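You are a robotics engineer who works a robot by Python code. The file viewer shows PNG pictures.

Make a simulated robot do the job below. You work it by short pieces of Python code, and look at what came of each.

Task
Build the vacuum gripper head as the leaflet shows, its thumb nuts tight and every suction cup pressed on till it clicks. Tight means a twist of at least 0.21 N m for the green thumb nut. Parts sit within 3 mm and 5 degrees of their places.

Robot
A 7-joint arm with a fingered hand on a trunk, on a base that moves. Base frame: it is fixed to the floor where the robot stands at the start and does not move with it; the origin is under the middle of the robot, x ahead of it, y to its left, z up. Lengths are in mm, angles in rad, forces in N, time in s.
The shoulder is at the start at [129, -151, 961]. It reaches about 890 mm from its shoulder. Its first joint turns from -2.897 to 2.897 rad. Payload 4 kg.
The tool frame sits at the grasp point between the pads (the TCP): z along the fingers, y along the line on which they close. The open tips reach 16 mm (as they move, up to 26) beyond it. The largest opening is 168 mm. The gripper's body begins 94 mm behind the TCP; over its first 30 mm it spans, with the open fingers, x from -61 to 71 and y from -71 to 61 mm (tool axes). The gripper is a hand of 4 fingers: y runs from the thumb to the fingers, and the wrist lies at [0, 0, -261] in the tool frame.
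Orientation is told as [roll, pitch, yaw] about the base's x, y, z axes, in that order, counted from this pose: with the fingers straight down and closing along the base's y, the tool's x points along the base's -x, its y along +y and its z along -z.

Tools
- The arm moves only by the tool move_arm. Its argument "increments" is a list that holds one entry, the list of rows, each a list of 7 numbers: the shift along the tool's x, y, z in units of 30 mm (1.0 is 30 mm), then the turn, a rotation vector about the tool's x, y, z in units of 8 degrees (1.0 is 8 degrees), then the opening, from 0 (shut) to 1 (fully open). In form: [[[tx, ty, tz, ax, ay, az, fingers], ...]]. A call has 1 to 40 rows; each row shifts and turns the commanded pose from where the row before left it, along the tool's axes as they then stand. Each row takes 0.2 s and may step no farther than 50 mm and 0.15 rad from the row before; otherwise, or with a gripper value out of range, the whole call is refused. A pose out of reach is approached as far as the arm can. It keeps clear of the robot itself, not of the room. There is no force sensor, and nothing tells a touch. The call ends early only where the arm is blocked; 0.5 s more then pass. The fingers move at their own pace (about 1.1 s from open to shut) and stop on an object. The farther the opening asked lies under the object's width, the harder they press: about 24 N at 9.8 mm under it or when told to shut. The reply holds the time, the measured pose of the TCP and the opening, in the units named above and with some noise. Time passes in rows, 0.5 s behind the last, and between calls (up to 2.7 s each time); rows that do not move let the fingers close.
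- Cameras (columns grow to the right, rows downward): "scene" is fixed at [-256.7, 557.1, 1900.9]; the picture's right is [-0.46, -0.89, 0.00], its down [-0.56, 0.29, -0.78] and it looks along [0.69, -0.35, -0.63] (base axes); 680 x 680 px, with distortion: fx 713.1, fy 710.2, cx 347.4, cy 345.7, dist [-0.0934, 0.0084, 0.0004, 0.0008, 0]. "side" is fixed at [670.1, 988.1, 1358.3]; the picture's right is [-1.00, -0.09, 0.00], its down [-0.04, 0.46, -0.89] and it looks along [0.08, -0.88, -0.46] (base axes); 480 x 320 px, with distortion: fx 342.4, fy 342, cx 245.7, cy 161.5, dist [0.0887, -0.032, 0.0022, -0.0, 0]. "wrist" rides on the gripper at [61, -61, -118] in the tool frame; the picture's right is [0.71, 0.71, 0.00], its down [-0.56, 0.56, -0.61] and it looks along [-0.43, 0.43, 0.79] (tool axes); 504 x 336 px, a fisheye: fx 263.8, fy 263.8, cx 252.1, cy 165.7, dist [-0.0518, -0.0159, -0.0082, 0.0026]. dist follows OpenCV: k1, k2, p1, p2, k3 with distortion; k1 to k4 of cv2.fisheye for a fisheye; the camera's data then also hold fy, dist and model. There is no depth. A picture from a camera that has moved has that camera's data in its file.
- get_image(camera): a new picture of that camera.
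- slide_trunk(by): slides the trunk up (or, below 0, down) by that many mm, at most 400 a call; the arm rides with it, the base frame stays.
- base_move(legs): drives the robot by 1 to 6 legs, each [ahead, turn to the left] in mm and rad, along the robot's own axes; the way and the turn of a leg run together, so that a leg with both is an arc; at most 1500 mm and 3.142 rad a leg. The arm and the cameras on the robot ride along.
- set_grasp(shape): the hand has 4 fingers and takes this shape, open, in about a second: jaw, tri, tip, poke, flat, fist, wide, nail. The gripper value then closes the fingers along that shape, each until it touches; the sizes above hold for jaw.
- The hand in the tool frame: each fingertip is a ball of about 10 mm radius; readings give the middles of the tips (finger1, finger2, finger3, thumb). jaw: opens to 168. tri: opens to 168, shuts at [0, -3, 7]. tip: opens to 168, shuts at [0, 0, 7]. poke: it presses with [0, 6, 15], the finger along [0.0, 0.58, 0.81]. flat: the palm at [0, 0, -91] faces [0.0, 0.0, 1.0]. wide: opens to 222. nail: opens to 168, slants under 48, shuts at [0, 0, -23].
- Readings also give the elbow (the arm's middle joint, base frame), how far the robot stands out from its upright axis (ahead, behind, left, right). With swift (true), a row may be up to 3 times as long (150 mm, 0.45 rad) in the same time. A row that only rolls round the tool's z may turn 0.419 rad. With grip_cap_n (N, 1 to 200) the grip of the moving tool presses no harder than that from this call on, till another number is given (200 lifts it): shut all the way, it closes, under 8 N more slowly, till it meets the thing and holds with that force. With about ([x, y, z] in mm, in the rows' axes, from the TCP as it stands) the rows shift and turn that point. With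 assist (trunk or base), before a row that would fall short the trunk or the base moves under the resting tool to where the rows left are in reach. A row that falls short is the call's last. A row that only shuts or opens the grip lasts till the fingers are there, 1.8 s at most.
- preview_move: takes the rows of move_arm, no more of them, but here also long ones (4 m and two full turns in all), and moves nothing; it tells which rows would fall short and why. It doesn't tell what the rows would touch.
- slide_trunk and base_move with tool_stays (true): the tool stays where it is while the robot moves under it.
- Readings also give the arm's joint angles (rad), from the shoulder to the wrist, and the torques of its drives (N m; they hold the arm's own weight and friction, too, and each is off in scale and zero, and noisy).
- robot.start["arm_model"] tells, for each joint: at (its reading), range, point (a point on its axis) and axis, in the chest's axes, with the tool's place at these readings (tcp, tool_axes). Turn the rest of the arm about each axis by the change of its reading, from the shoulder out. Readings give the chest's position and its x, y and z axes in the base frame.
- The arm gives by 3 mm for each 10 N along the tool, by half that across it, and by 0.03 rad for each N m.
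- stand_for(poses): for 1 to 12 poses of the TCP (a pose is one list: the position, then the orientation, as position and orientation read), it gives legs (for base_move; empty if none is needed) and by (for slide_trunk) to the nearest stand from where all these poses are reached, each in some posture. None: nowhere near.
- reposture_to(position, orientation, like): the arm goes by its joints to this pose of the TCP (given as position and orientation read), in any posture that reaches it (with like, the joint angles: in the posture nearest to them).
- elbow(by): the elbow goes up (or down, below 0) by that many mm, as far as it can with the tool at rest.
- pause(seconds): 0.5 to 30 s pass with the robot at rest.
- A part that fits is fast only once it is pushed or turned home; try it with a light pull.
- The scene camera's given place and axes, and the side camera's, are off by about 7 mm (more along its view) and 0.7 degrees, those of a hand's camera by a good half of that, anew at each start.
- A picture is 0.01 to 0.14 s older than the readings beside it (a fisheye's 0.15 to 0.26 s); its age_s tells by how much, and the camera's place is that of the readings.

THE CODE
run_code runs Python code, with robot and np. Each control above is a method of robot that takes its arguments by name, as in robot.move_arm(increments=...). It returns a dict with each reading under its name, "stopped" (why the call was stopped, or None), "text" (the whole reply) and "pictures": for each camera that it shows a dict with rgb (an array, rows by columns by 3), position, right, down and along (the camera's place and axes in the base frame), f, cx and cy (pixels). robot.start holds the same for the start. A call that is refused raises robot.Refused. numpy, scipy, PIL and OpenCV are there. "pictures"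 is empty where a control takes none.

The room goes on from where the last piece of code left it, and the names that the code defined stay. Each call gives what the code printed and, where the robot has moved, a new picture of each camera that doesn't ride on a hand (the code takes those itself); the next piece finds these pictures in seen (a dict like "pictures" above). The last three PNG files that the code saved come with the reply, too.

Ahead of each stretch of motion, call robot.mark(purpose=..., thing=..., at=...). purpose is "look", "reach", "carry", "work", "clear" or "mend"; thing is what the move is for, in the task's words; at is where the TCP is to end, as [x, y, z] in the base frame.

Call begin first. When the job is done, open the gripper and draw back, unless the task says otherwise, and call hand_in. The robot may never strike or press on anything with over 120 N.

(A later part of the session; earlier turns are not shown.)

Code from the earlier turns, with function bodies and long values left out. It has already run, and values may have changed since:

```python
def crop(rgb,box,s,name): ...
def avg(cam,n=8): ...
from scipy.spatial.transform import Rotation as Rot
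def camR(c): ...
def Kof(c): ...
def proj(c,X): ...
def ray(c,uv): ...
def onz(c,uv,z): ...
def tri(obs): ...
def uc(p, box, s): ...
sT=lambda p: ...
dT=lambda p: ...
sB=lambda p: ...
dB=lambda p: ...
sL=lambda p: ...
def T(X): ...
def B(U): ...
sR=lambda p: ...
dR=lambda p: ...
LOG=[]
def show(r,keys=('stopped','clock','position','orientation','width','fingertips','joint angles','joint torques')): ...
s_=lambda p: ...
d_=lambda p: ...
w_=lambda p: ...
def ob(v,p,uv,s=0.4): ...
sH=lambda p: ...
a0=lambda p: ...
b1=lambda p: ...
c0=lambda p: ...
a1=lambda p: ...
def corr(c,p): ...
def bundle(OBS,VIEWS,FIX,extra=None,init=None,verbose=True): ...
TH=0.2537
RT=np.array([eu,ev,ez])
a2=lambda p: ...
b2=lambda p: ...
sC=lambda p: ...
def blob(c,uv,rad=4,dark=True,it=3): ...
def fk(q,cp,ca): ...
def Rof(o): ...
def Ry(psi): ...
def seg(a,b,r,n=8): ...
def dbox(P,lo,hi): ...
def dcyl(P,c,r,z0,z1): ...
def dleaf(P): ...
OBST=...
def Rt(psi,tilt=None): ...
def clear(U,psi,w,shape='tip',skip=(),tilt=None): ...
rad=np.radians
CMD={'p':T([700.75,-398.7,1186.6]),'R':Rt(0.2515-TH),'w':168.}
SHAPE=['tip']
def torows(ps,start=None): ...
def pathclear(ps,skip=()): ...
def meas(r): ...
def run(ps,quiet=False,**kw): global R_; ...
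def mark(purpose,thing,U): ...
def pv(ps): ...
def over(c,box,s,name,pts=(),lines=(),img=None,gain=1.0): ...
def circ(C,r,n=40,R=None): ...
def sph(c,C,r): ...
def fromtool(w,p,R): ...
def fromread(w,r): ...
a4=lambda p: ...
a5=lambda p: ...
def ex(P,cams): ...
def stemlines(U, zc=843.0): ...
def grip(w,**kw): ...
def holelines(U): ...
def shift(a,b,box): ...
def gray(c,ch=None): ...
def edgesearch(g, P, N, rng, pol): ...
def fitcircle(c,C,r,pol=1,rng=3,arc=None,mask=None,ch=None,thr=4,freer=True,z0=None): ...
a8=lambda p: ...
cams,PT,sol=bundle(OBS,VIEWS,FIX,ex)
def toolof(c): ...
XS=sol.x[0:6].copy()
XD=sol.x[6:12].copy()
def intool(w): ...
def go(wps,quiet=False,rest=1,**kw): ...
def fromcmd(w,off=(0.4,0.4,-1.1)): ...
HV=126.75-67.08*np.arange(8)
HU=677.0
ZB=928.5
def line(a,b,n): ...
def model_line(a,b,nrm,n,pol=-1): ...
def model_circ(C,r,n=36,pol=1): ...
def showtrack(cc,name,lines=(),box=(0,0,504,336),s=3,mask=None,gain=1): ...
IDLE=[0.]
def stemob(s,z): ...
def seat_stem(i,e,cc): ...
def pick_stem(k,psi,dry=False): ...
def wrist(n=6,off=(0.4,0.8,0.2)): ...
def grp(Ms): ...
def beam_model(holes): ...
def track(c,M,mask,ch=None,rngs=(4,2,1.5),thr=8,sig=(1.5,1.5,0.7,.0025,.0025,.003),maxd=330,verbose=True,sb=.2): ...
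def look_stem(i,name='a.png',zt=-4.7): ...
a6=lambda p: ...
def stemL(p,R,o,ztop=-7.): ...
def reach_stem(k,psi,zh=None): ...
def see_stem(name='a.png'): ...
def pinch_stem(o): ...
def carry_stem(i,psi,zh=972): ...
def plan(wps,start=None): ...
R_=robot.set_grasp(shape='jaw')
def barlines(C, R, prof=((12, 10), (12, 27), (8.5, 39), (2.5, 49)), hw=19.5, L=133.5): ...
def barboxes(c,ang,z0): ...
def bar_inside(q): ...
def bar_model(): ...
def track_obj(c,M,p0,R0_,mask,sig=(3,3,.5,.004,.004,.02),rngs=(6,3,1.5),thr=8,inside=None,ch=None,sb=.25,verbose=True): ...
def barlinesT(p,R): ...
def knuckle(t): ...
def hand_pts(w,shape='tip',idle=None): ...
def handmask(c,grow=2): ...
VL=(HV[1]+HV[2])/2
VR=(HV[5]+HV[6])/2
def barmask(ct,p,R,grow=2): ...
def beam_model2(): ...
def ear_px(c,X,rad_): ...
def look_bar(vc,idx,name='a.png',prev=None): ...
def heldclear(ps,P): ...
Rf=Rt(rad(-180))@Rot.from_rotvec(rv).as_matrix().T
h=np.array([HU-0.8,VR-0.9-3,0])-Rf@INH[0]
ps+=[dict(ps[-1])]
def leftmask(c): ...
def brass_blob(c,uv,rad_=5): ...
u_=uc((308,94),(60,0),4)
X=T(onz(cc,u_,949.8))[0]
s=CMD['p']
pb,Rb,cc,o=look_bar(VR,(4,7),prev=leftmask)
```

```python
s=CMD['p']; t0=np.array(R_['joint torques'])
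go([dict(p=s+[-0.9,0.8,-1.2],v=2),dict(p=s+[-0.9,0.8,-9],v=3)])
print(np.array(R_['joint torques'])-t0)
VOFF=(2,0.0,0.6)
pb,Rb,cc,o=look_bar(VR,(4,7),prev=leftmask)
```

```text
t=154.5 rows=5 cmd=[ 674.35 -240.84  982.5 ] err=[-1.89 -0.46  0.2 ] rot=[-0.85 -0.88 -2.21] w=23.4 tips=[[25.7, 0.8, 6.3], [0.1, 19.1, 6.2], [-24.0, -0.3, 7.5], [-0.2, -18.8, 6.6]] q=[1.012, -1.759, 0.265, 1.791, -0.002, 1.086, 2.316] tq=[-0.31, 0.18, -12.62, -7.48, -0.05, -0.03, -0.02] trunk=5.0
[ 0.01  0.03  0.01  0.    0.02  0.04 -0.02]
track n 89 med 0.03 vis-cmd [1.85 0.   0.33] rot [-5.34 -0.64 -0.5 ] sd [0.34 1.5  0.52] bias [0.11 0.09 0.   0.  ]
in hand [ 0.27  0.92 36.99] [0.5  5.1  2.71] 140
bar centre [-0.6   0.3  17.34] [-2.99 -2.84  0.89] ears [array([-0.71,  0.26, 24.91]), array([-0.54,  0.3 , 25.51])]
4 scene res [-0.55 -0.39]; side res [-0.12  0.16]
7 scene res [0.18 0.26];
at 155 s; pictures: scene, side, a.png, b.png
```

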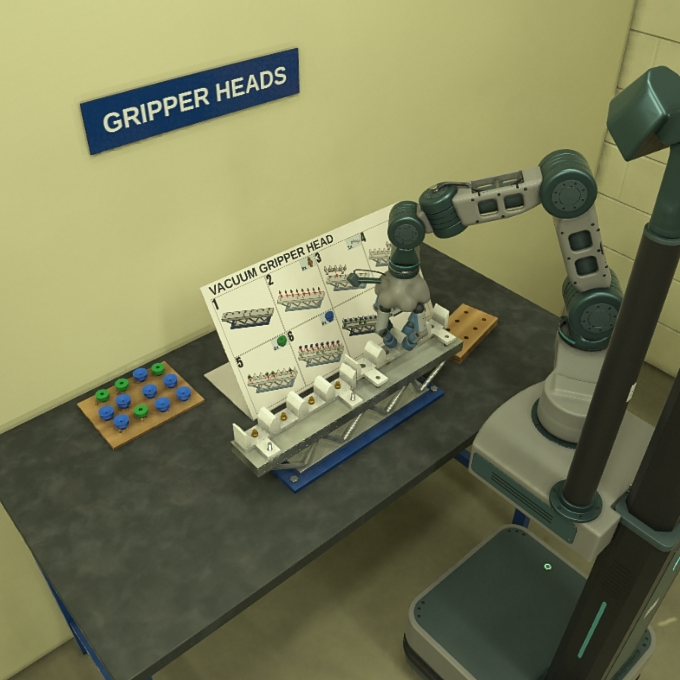

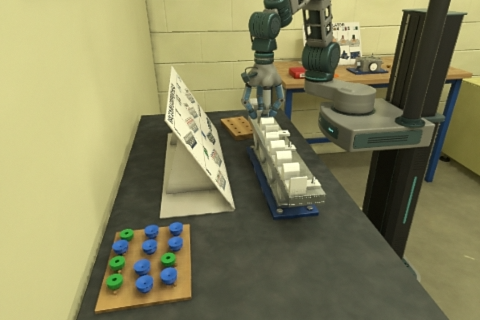

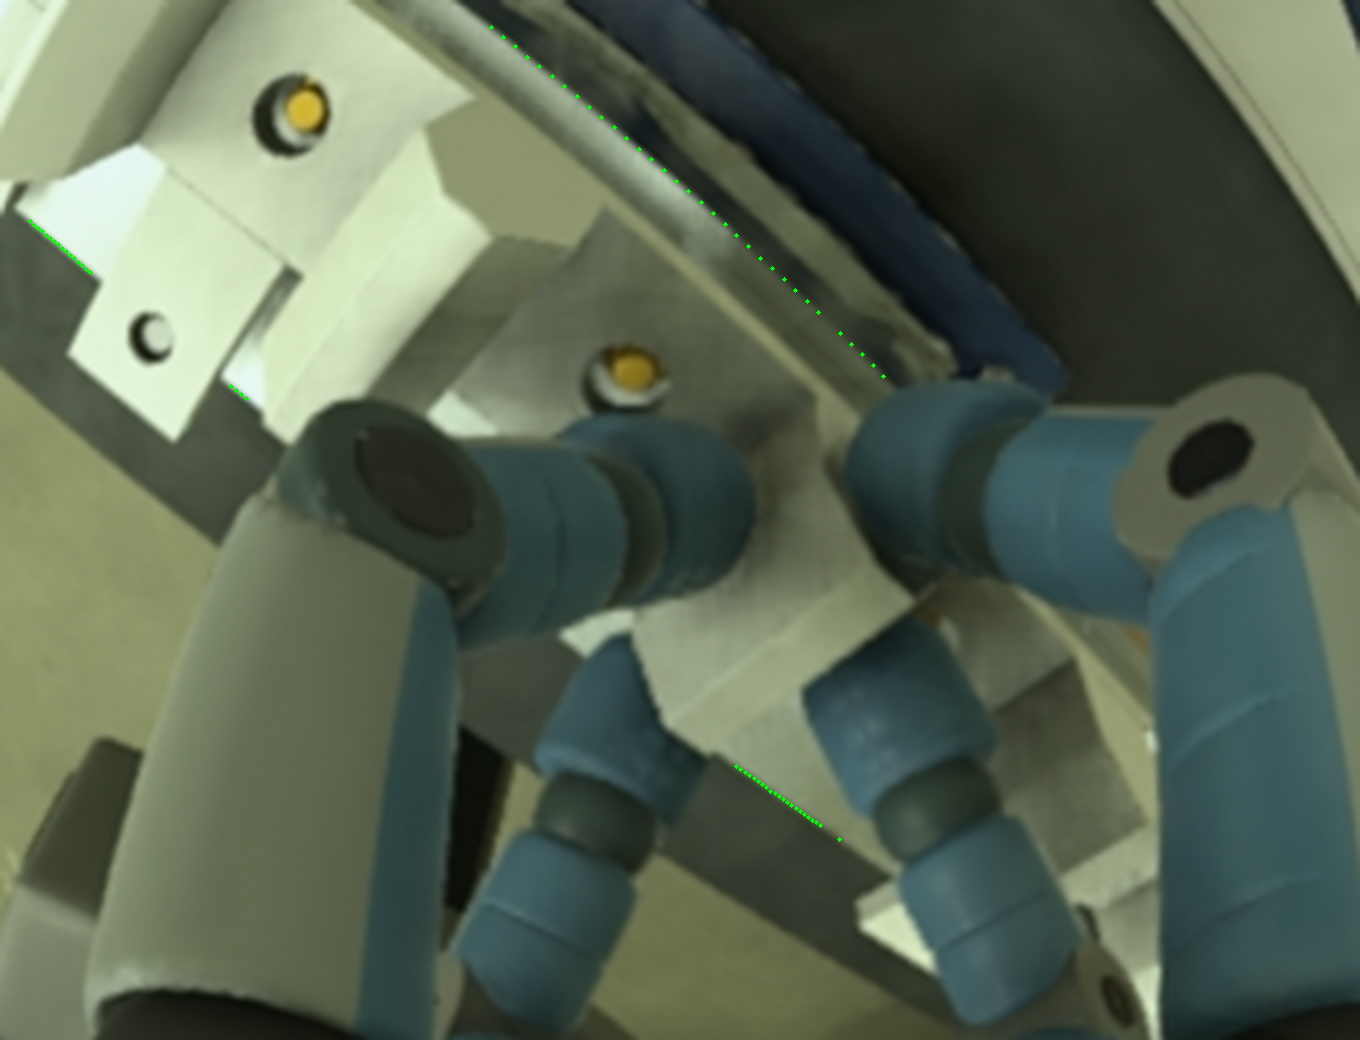

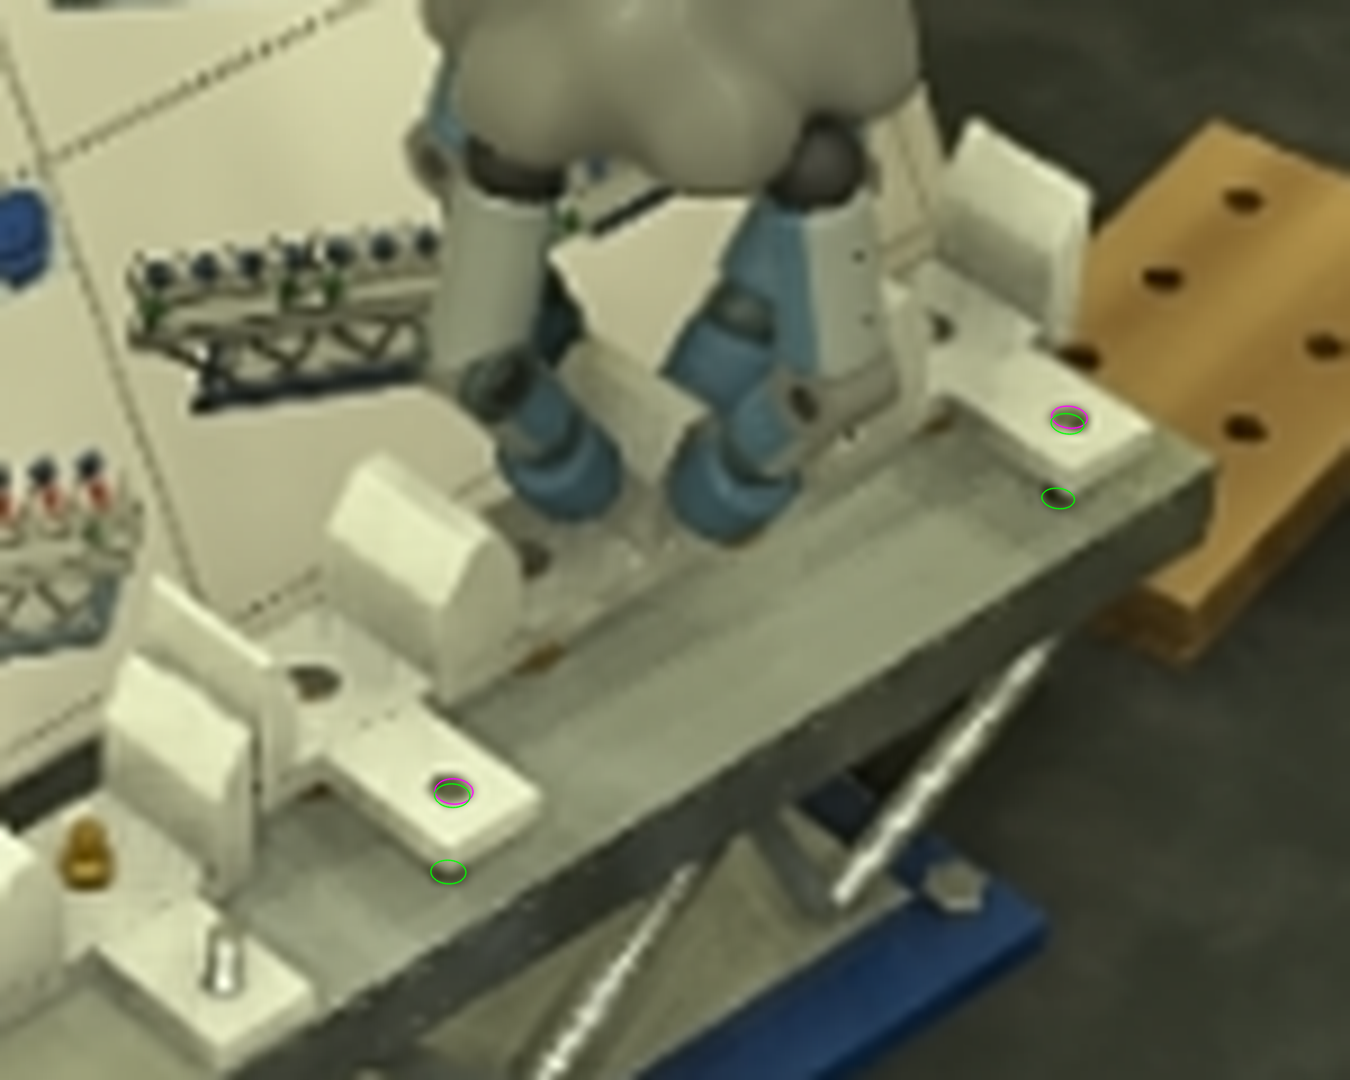

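```python
s=CMD['p']
go([dict(p=s+[0.4,0,-17.8],v=5)],rest=0)
mark('clear','white bar',CMD['p']+[0,0,90])
grip(48,quiet=True); OBST['barR']=barboxes((HU,VR),0,ZB)
s=CMD['p']
go([dict(p=s+[0,0,28],v=16),dict(p=(s[0],s[1],1060))],rest=0)
S=corr(avg('scene',12),XS); D=corr(avg('side',12),XD)
BL=lambda vc:[B(np.array([HU,vc,ZB])+T(L)) for L in barlines((0,0,-2),np.eye(3),prof=((12.3,10),(12.3,30),(7.9,38.25),(3.5,46.5)))]
over(S,(325,295,475,420),9,'b.png',lines=BL(VR))
print('wall by wrist',T(onz(cams['W1'],[w_((410,523)),w_((600,508)),w_((752,497))],0)))
print('wall by scene',T(onz(S,[uc((22,1327),(0,300),3.5),uc((250,1188),(0,300),3.5),(565,313)],0)))
print('table back',T(onz(S,[(0,436),(170,352),(412,237)],818)),T(onz(D,[(141,115),(77,319),(105,222)],818)))
for k in list('c%d'%i for i in range(1,9))+['g1','g2','g3','g4','t1','t2','t3','t4','tcorner']: print(k,T(PT[k]))
over(D,(290,30,440,170),8,'a.png'); over(S,(460,230,660,560),4,'c.png')
```

```text
t=155.9 rows=4 cmd=[ 674.75 -240.84  964.7 ] err=[-1.11 -1.9   0.4 ] rot=[-0.85 -0.88 -2.21] w=23.4 tips=[[25.7, 0.8, 6.3], [0.1, 19.1, 6.2], [-24.0, -0.3, 7.5], [-0.2, -18.8, 6.6]] q=[1.018, -1.761, 0.293, 1.819, -0.002, 1.031, 2.313] tq=[-0.73, 0.09, -12.45, -7.43, -0.07, -0.04, 0.0] trunk=5.0
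t=159.0 rows=5 cmd=[ 674.75 -240.84 1060.  ] err=[-1.67 -2.07  0.2 ] rot=[-0.85 -0.88 -2.21] w=49.8 tips=[[34.5, -0.6, 7.7], [0.1, 34.8, 6.5], [-34.5, -0.1, 6.7], [0.1, -33.9, 6.3]] q=[0.935, -1.682, 0.147, 1.669, -0.005, 1.326, 2.32] tq=[-0.83, 0.37, -10.15, -7.09, 0.07, -0.02, -0.05] trunk=5.0
wall by wrist [[ 1136.28 -1610.28     0.  ]
 [ 1139.3  -1155.74     0.  ]
 [ 1143.7   -841.78     0.  ]]
wall by scene [[ 1139.97   724.29    -0.  ]
 [ 1134.08   529.38    -0.  ]
 [ 1135.88 -1833.47     0.  ]]
table back [[1120.28  478.72  818.  ]
 [1123.67   61.39  818.  ]
 [1120.08 -752.17  818.  ]] [[1126.82 -754.03  818.  ]
 [1125.43  316.63  818.  ]
 [1133.28   36.34  818.  ]]
c1 [1011.8   280.05  843.17]
c2 [1020.39  235.85  843.41]
c3 [1010.96  176.65  843.78]
c4 [1010.68  124.55  844.17]
c5 [1073.4   164.96  843.03]
c6 [967.19 268.74 843.73]
c7 [956.72 175.9  843.32]
c8 [956.22 124.27 843.58]
g1 [1069.35  260.94  844.62]
g2 [1072.91  211.71  844.62]
g3 [1066.82  123.56  844.68]
g4 [970.88 220.63 844.59]
t1 [1095.83  312.14  826.81]
t2 [926.59 311.54 825.81]
t3 [926.67  91.12 825.41]
t4 [1097.06   92.09  825.81]
tcorner [ 479.51 -756.8   813.98]
at 159 s; pictures: scene, side, b.png, a.png, c.png
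```

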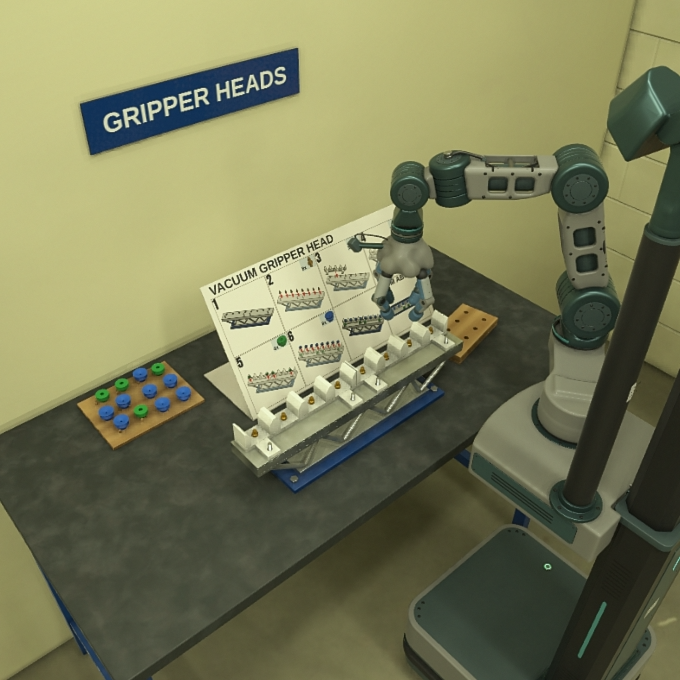

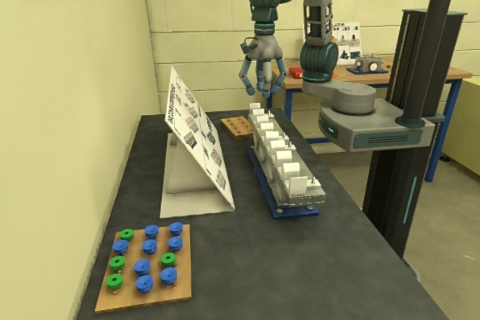

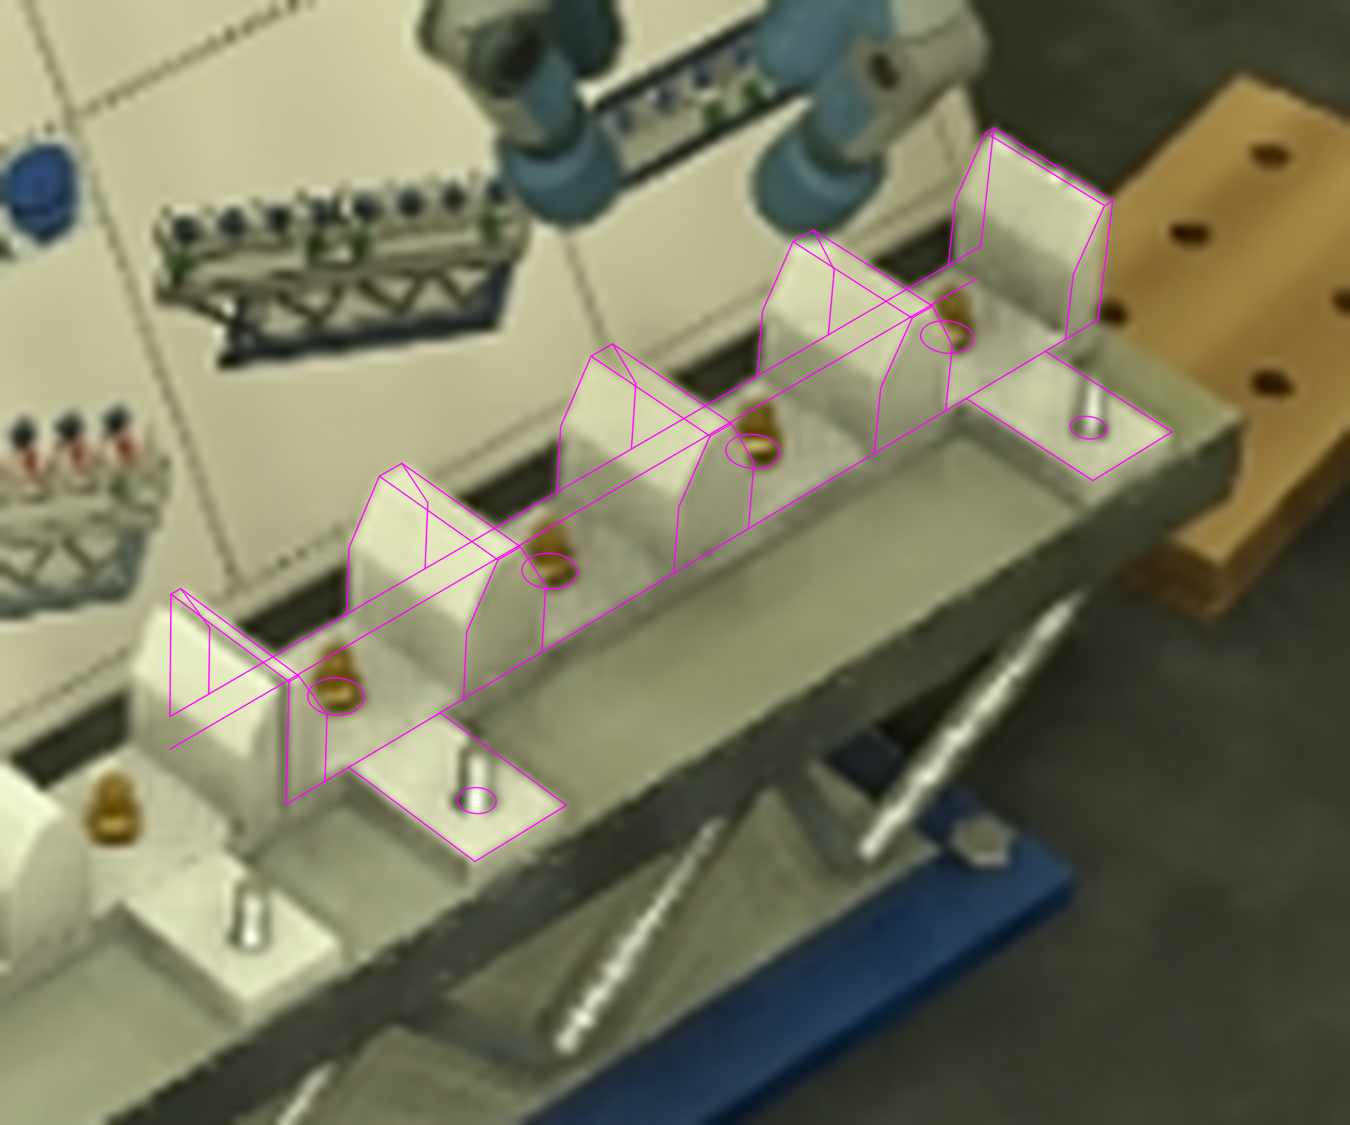

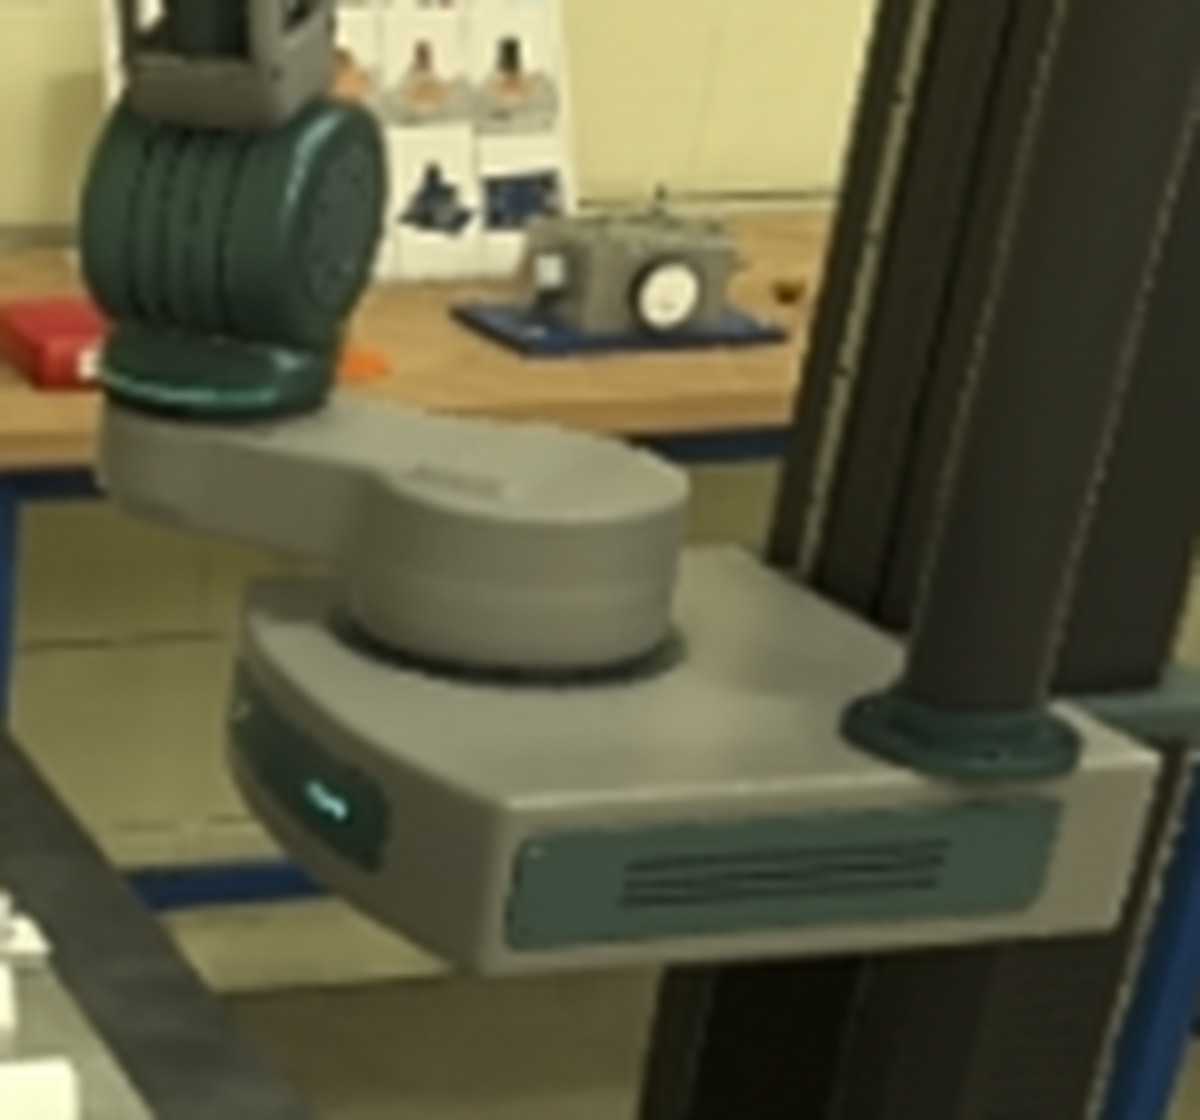

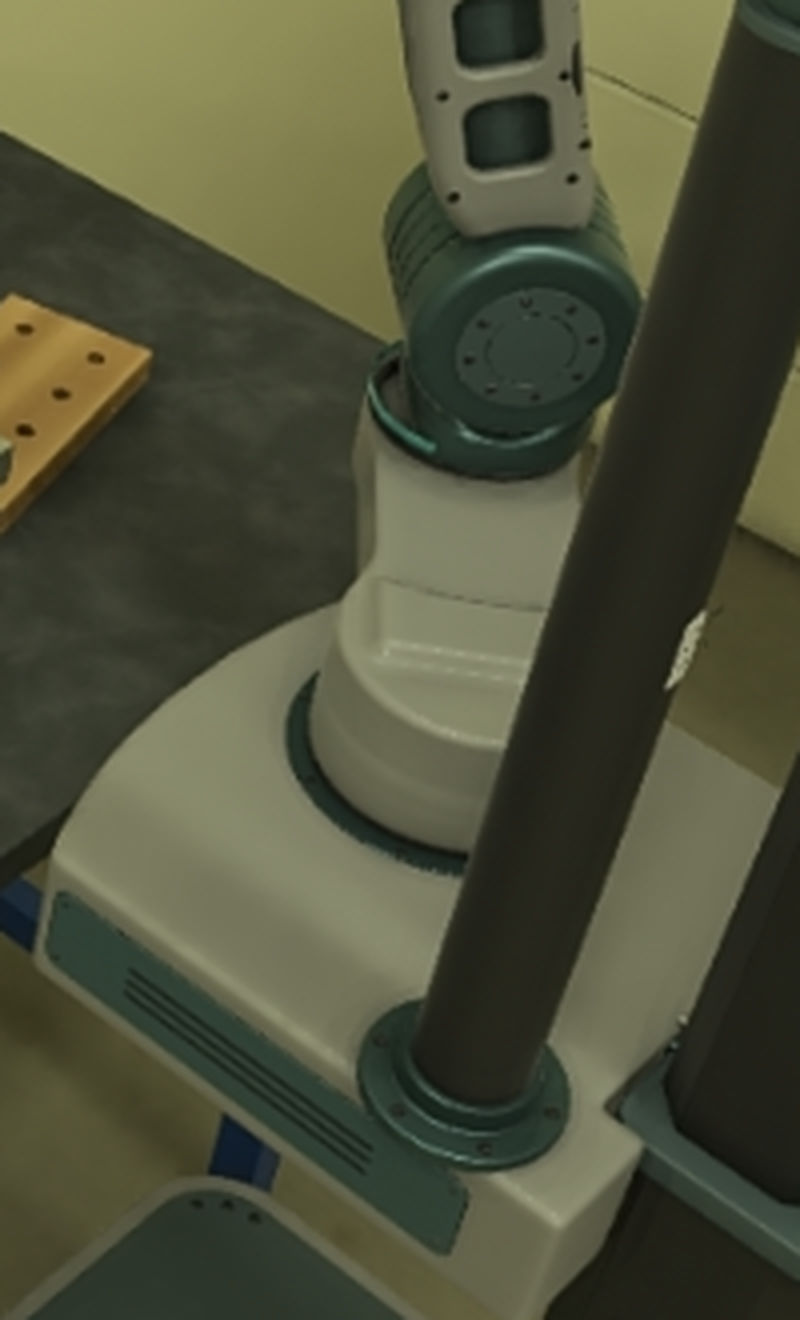

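```python
OBST['wall']=lambda P:1135-P[:,0]
cp=T(R_['chest position']); ca=np.array(R_['chest axes']); hd0=np.arctan2(ca[0][1],ca[0][0])-TH; print(cp,hd0)
tg=np.array([238.,130.]); d=tg-cp[:2]; a=np.arctan2(d[1],d[0])
rel=Rot.from_euler('z',-hd0).as_matrix(); PREL=rel@(CMD['p']-[cp[0],cp[1],0]); RREL=rel@CMD['R']
mark('reach','green thumb nut',(295+PREL[0],130+PREL[1],PREL[2]))
R_=robot.base_move(legs=[[0,float(a-hd0)],[float(np.hypot(*d)),0],[0,float(-a)],[57,0]]); LOG.append(R_); print(R_['text'])
cp=T(R_['chest position']); ca=np.array(R_['chest axes']); hd1=np.arctan2(ca[0][1],ca[0][0])-TH; print(cp,hd1)
rel=Rot.from_euler('z',hd1).as_matrix(); CMD['p']=rel@PREL+[cp[0],cp[1],0]; CMD['R']=rel@RREL; print(CMD['p'],meas(R_)[0])
WE=wrist(8); over(WE,(0,0,504,336),3,'a.png')
```

```text
[ 251.51 -353.96 1102.5 ] -0.001639233596036016
clock: 170.6
position: [633.7, 412.1, 1060.0]
orientation: [0.001, -0.003, -2.88]
width: 49.8
shape: jaw
fingertips: [[34.5, -0.6, 7.7], [0.1, 34.8, 6.5], [-34.5, -0.1, 6.7], [0.1, -33.9, 6.3]]
joint angles: [0.932, -1.679, 0.148, 1.669, -0.005, 1.326, 2.32]
joint torques: [-0.35, 0.08, -10.55, -6.99, 0.09, -0.09, -0.05]
elbow: [481.9, 169.8, 1355.2]
trunk travel left (down, up): [-586.0, 4.0]
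robot x, y, heading: [255.6, 191.1, 0.26]
stands out: [507.0, 260.0, 267.0, 267.0]
chest position: [253.5, 196.3, 1100.4]
chest axes: [[0.9668, 0.2555, 0.0002], [-0.2555, 0.9668, 0.0], [-0.0002, 0.0, 1.0]]
[ 294.65  126.39 1100.4 ] 0.004667146822758816
[ 717.17  242.17 1060.  ] [ 716.85  239.86 1060.  ]
at 171 s; pictures: scene, side, a.png
```

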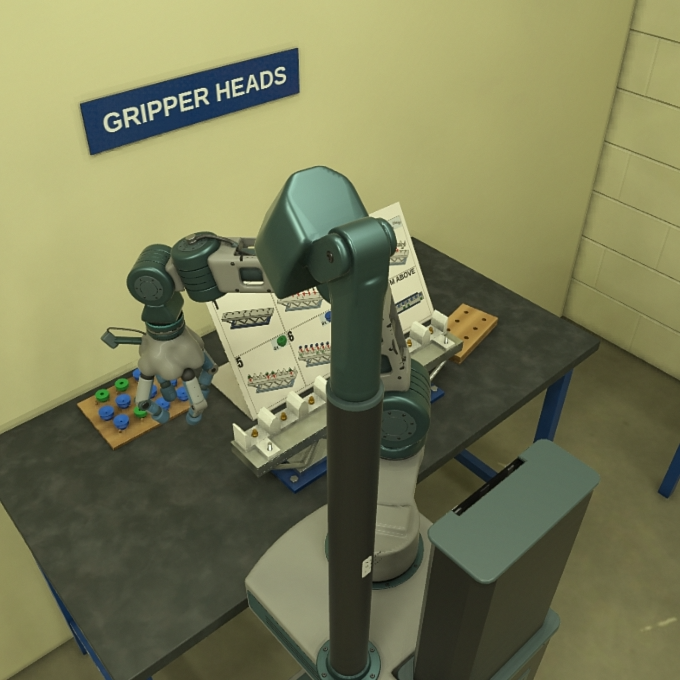

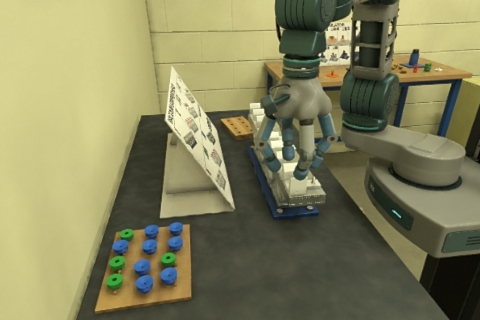

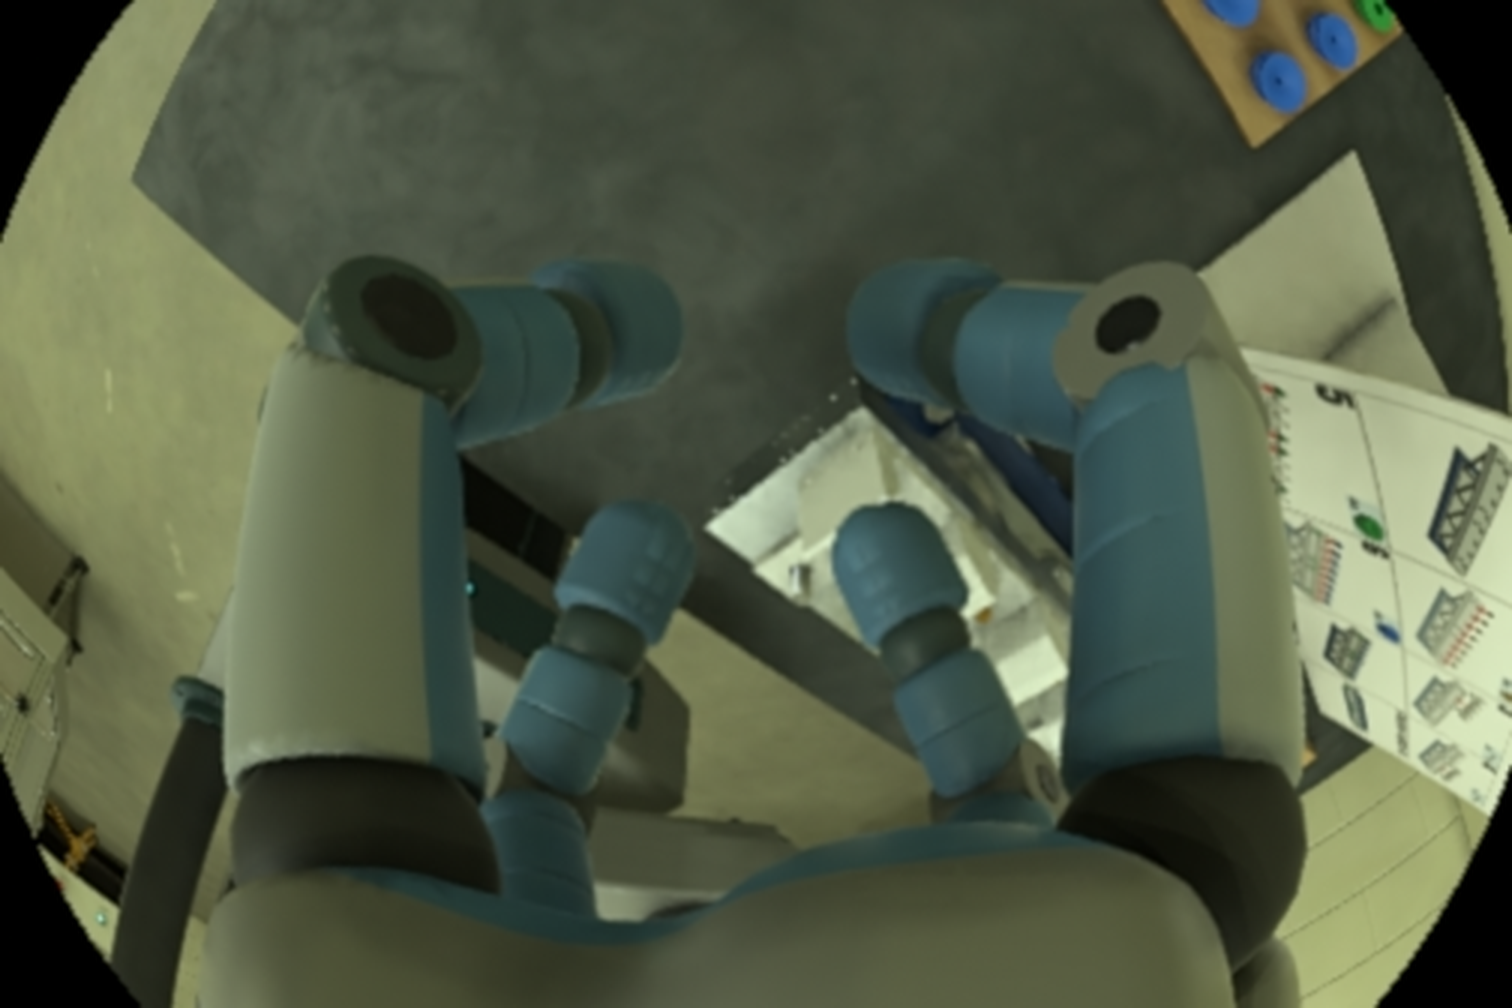

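```python
import inspect
print(CMD, SHAPE, IDLE)
print(OBST.keys() if hasattr(OBST,'keys') else OBST)
print(PT)
S=corr(avg('scene',4),XS); D=corr(avg('side',4),XD)
from PIL import Image
Image.fromarray(np.clip(S['rgb'],0,255).astype(np.uint8)).save('s.png')
Image.fromarray(np.clip(D['rgb'],0,255).astype(np.uint8)).resize((1440,960),Image.LANCZOS).save('d.png')
W=wrist(3)
Image.fromarray(np.clip(W['rgb'],0,255).astype(np.uint8)).resize((1512,1008),Image.LANCZOS).save('w.png')
```

```text
{'p': array([ 717.17,  242.17, 1060.  ]), 'R': array([[ 1.  ,  0.01, -0.  ],
       [ 0.01, -1.  ,  0.  ],
       [-0.  , -0.  , -1.  ]]), 'w': 48} ['jaw'] [0]
dict_keys(['beam', 'truss', 'plate', 'leaf', 'wall', 'stud0', 'stud3', 'stud4', 'stud7', 'p0', 'p1', 'p2', 'p3', 'p4', 'p5', 'p6', 'p7', 'barL', 'barR'])
{'Ae1': array([ 629.85, -303.18,  825.96]), 'Ae2': array([ 680.15, -498.03,  826.06]), 'Ah2': array([ 691.17, -357.04,  826.09]), 'Ah3': array([ 707.96, -421.67,  826.03]), 'Ah4': array([ 724.65, -486.19,  826.06]), 'Be1': array([1058.46, -408.91,  826.04]), 'Be2': array([ 862.76, -457.42,  825.87]), 'Bh3': array([ 939.18, -486.52,  826.05]), 'Bh4': array([ 873.95, -502.3 ,  826.14]), 'LBR': array([ 911.69, -295.34,  822.29]), 'TL': array([ 915.57,  285.33, 1084.2 ]), 'TR': array([1057.32, -258.48, 1081.91]), 'bc1': array([634.93, 337.51, 928.46]), 'bc2': array([553.14, 316.2 , 928.4 ]), 'bc3': array([ 772.48, -196.49,  928.46]), 'bc4': array([ 691.75, -216.53,  926.79]), 'bolt1': array([575.05, 239.22, 835.77]), 'bolt2': array([ 673.11, -138.75,  835.79]), 'c1': array([909.12, 525.03, 843.17]), 'c2': array([928.53, 484.4 , 843.41]), 'c3': array([934.26, 424.73, 843.78]), 'c4': array([947.07, 374.23, 844.17]), 'c5': array([997.64, 429.09, 843.03]), 'c6': array([868.78, 502.89, 843.73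]), 'c7': array([881.95, 410.4 , 843.32]), 'c8': array([894.42, 360.29, 843.58]), 'g1': array([969.62, 520.98, 844.62]), 'g2': array([985.43, 474.22, 844.62]), 'g3': array([1001.66,  387.36,  844.68]), 'g4': array([884.43, 457.24, 844.59]), 'h1': array([623.57, 292.62, 928.48]), 'h2': array([640.39, 227.72, 928.56]), 'h3': array([657.27, 162.72, 928.55]), 'h4': array([673.98,  97.64, 928.48]), 'h5': array([690.81,  32.94, 928.44]), 'h6': array([707.77, -32.13, 928.46]), 'h7': array([724.58, -97.07, 928.45]), 'h8': array([ 741.22, -161.92,  928.51]), 'icon5': array([863.83, 137.25, 931.36]), 'sF1': array([ 869.51, -358.58,  865.62]), 'sF2': array([ 850.37, -318.92,  865.58]), 'sF3': array([ 830.05, -278.67,  865.58]), 'sN1': array([ 825.91, -381.56,  865.6 ]), 'sN2': array([ 805.49, -341.32,  865.64]), 'sN3': array([ 785.31, -301.26,  865.61]), 'stud1t': array([579.08, 279.72, 949.5 ]), 't1': array([982.41, 577.19, 826.81]), 't2': array([818.74, 534.13, 825.81]), 't3': array([874.14, 320.79, 825.41]), 't4': array([1038.83,  364.49,  825.81]), 'tcorner': array([ 654.11, -612.22,  813.98]), 'trayc1': array([ 905.74, -372.32,  840.3 ]), 'trayc2': array([ 815.52, -417.46,  840.25]), 'trayc3': array([ 730.42, -246.75,  840.25]), 'f3': array([ 422.7, -206.8, 1122. ]), 'f2': array([ 326.7, -111.3, 1122. ]), 'th': array([ 326.7, -301.8, 1122. ]), 'f1': array([ 232.2, -206.8, 1122. ])}
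at 171 s; pictures: s.png, d.png, w.png
```

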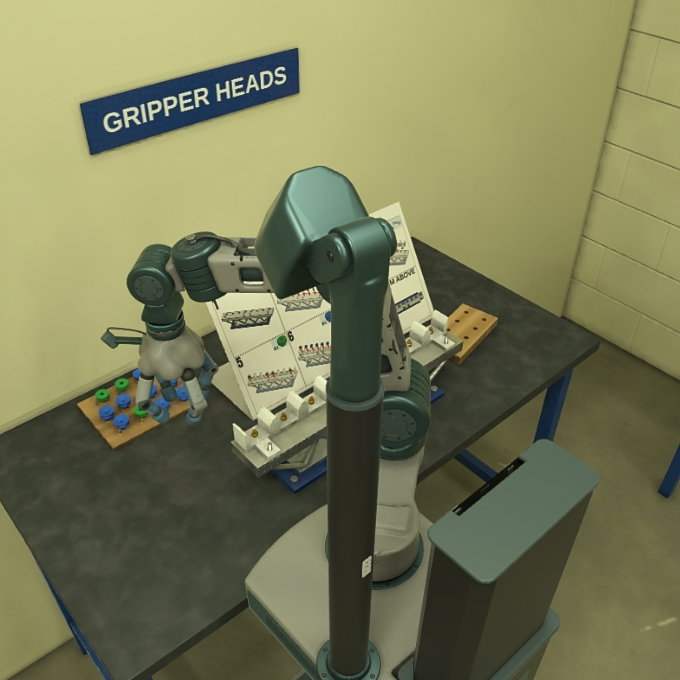

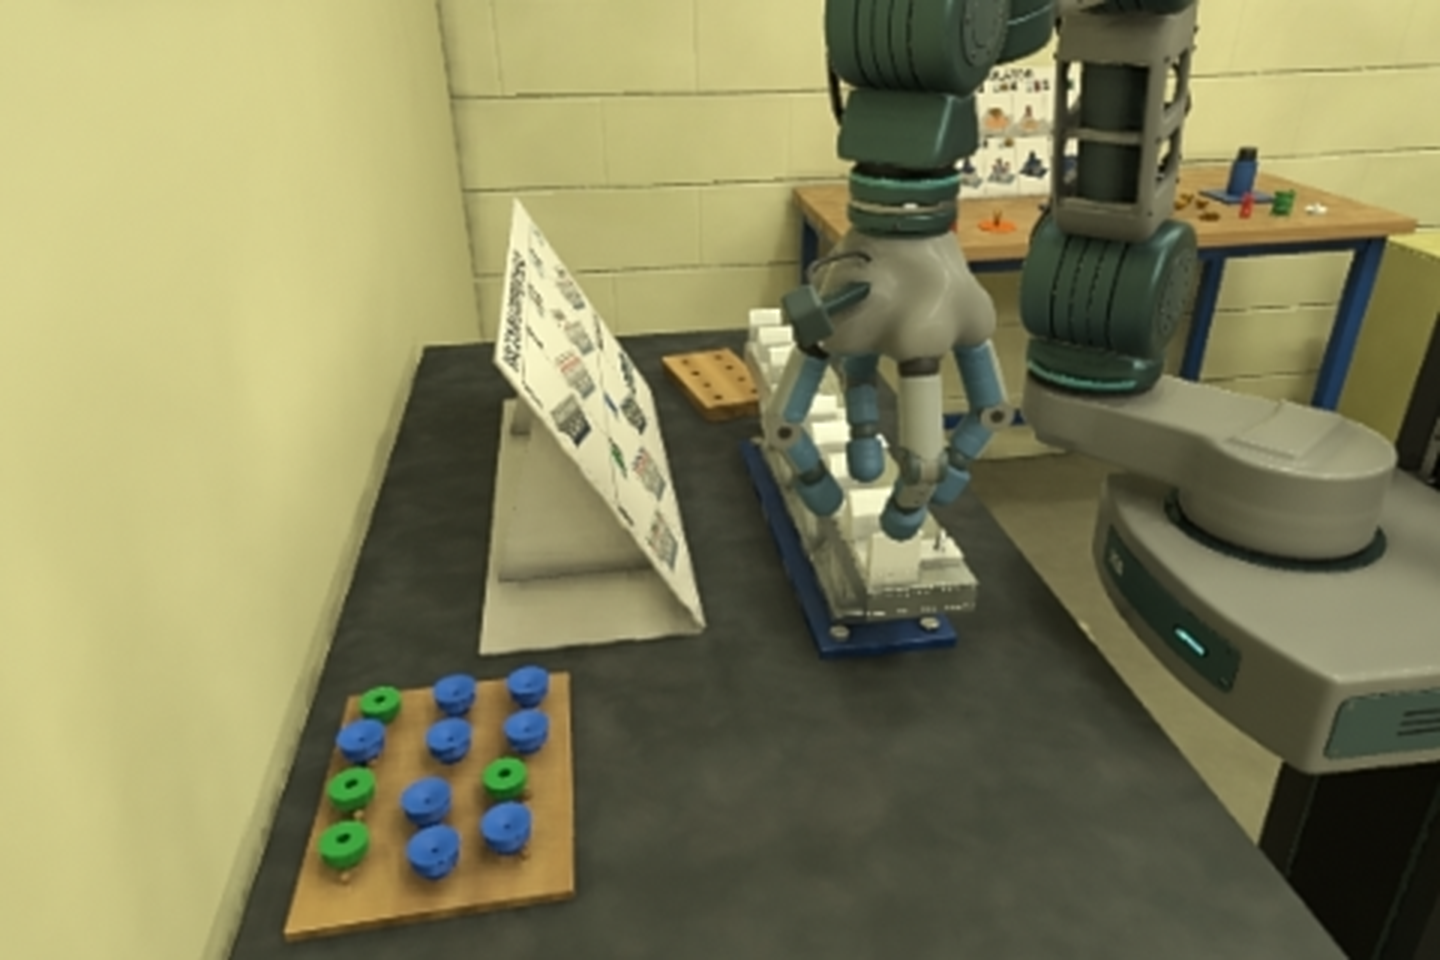

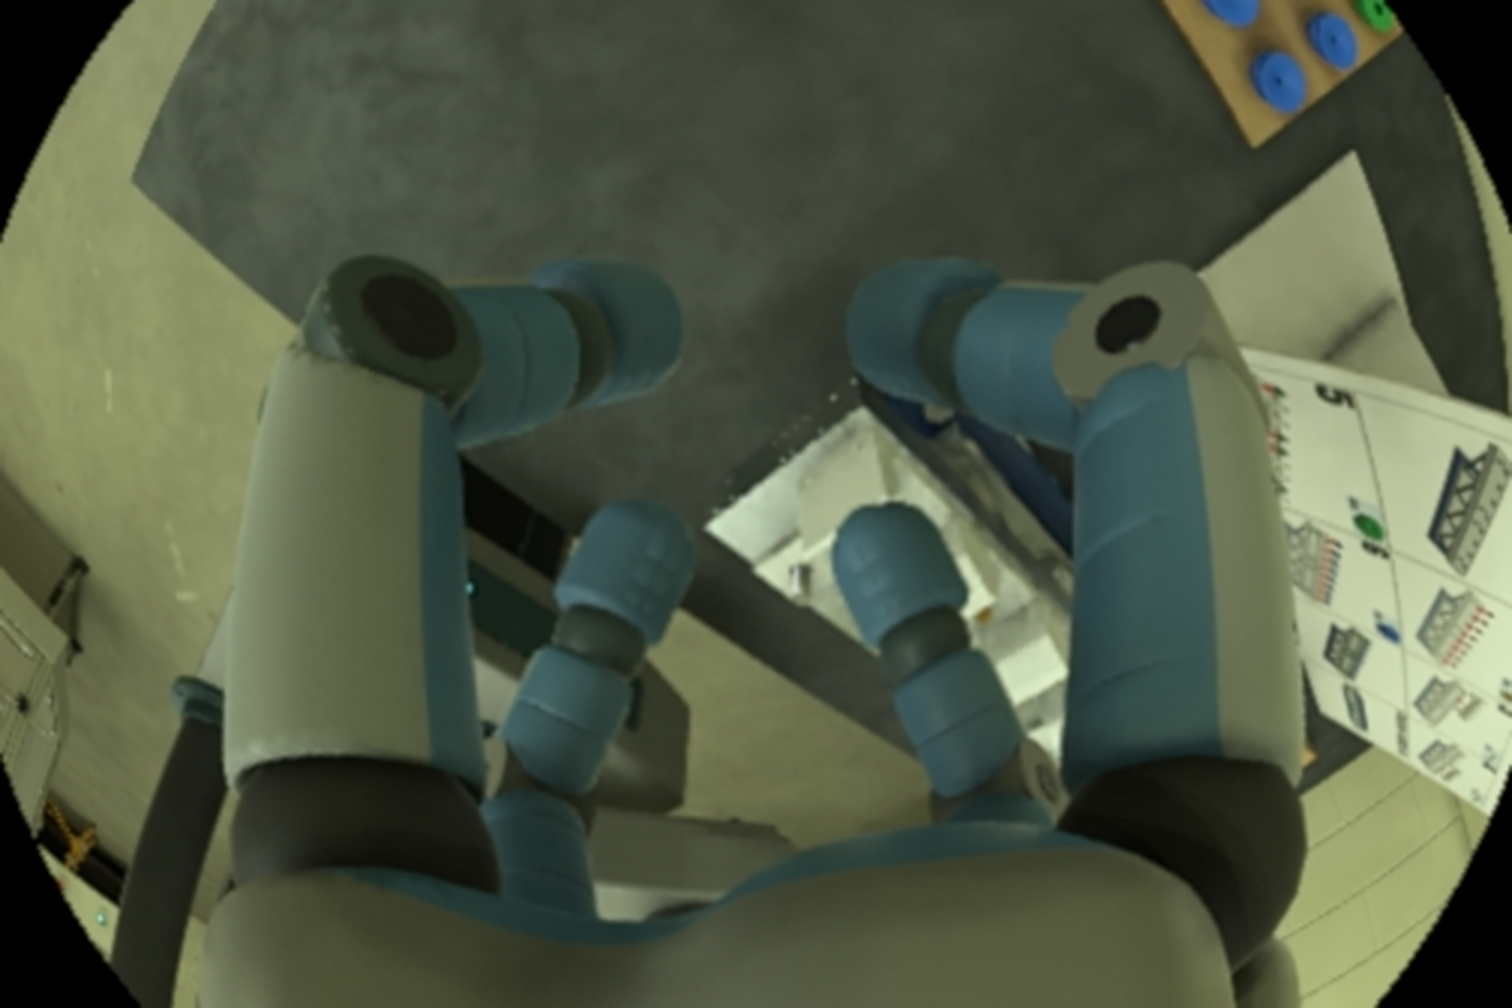

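```python
print(robot.start['arm_model'])
D=corr(avg('side',16),XD); S=corr(avg('scene',16),XS)
over(D,(90,215,200,320),10,'d.png')
over(S,(70,360,200,455),9,'s.png')
over(S,(205,280,345,410),8,'l.png')
```

```text
{'at': [1.13918, -0.86202, -0.39898, 1.77238, -0.00105, 1.76802, -1.84691], 'range': [[-2.86234, 2.86234], [-2.35619, 2.35619], [-1.46608, 2.05949], [0.03491, 2.56563], [-1.46608, 1.46608], [-2.00713, 2.00713], [-3.00197, 3.00197]], 'point': [[60.0, 0.0, -159.7], [129.5, -150.7, -79.7], [129.5, -150.7, 0.1], [63.4, -131.9, 255.7], [256.1, -186.8, 332.4], [326.7, -206.8, 347.1], [326.7, -206.8, 277.1]], 'axis': [[0.0, 0.0, -1.0], [0.0, 0.0, -1.0], [0.2737, 0.9618, 0.0], [0.2737, 0.9618, 0.0], [0.1885, -0.0537, -0.9806], [0.2727, 0.9621, -0.0002], [-0.0001, -0.0002, -1.0]], 'slides': [False, False, False, False, False, False, False], 'tcp': [326.7, -206.8, 86.3], 'tool_axes': [[-1.0, 0.0001, 0.0001], [0.0001, 1.0, -0.0002], [-0.0001, -0.0002, -1.0]]}
at 171 s; pictures: d.png, s.png, l.png
```

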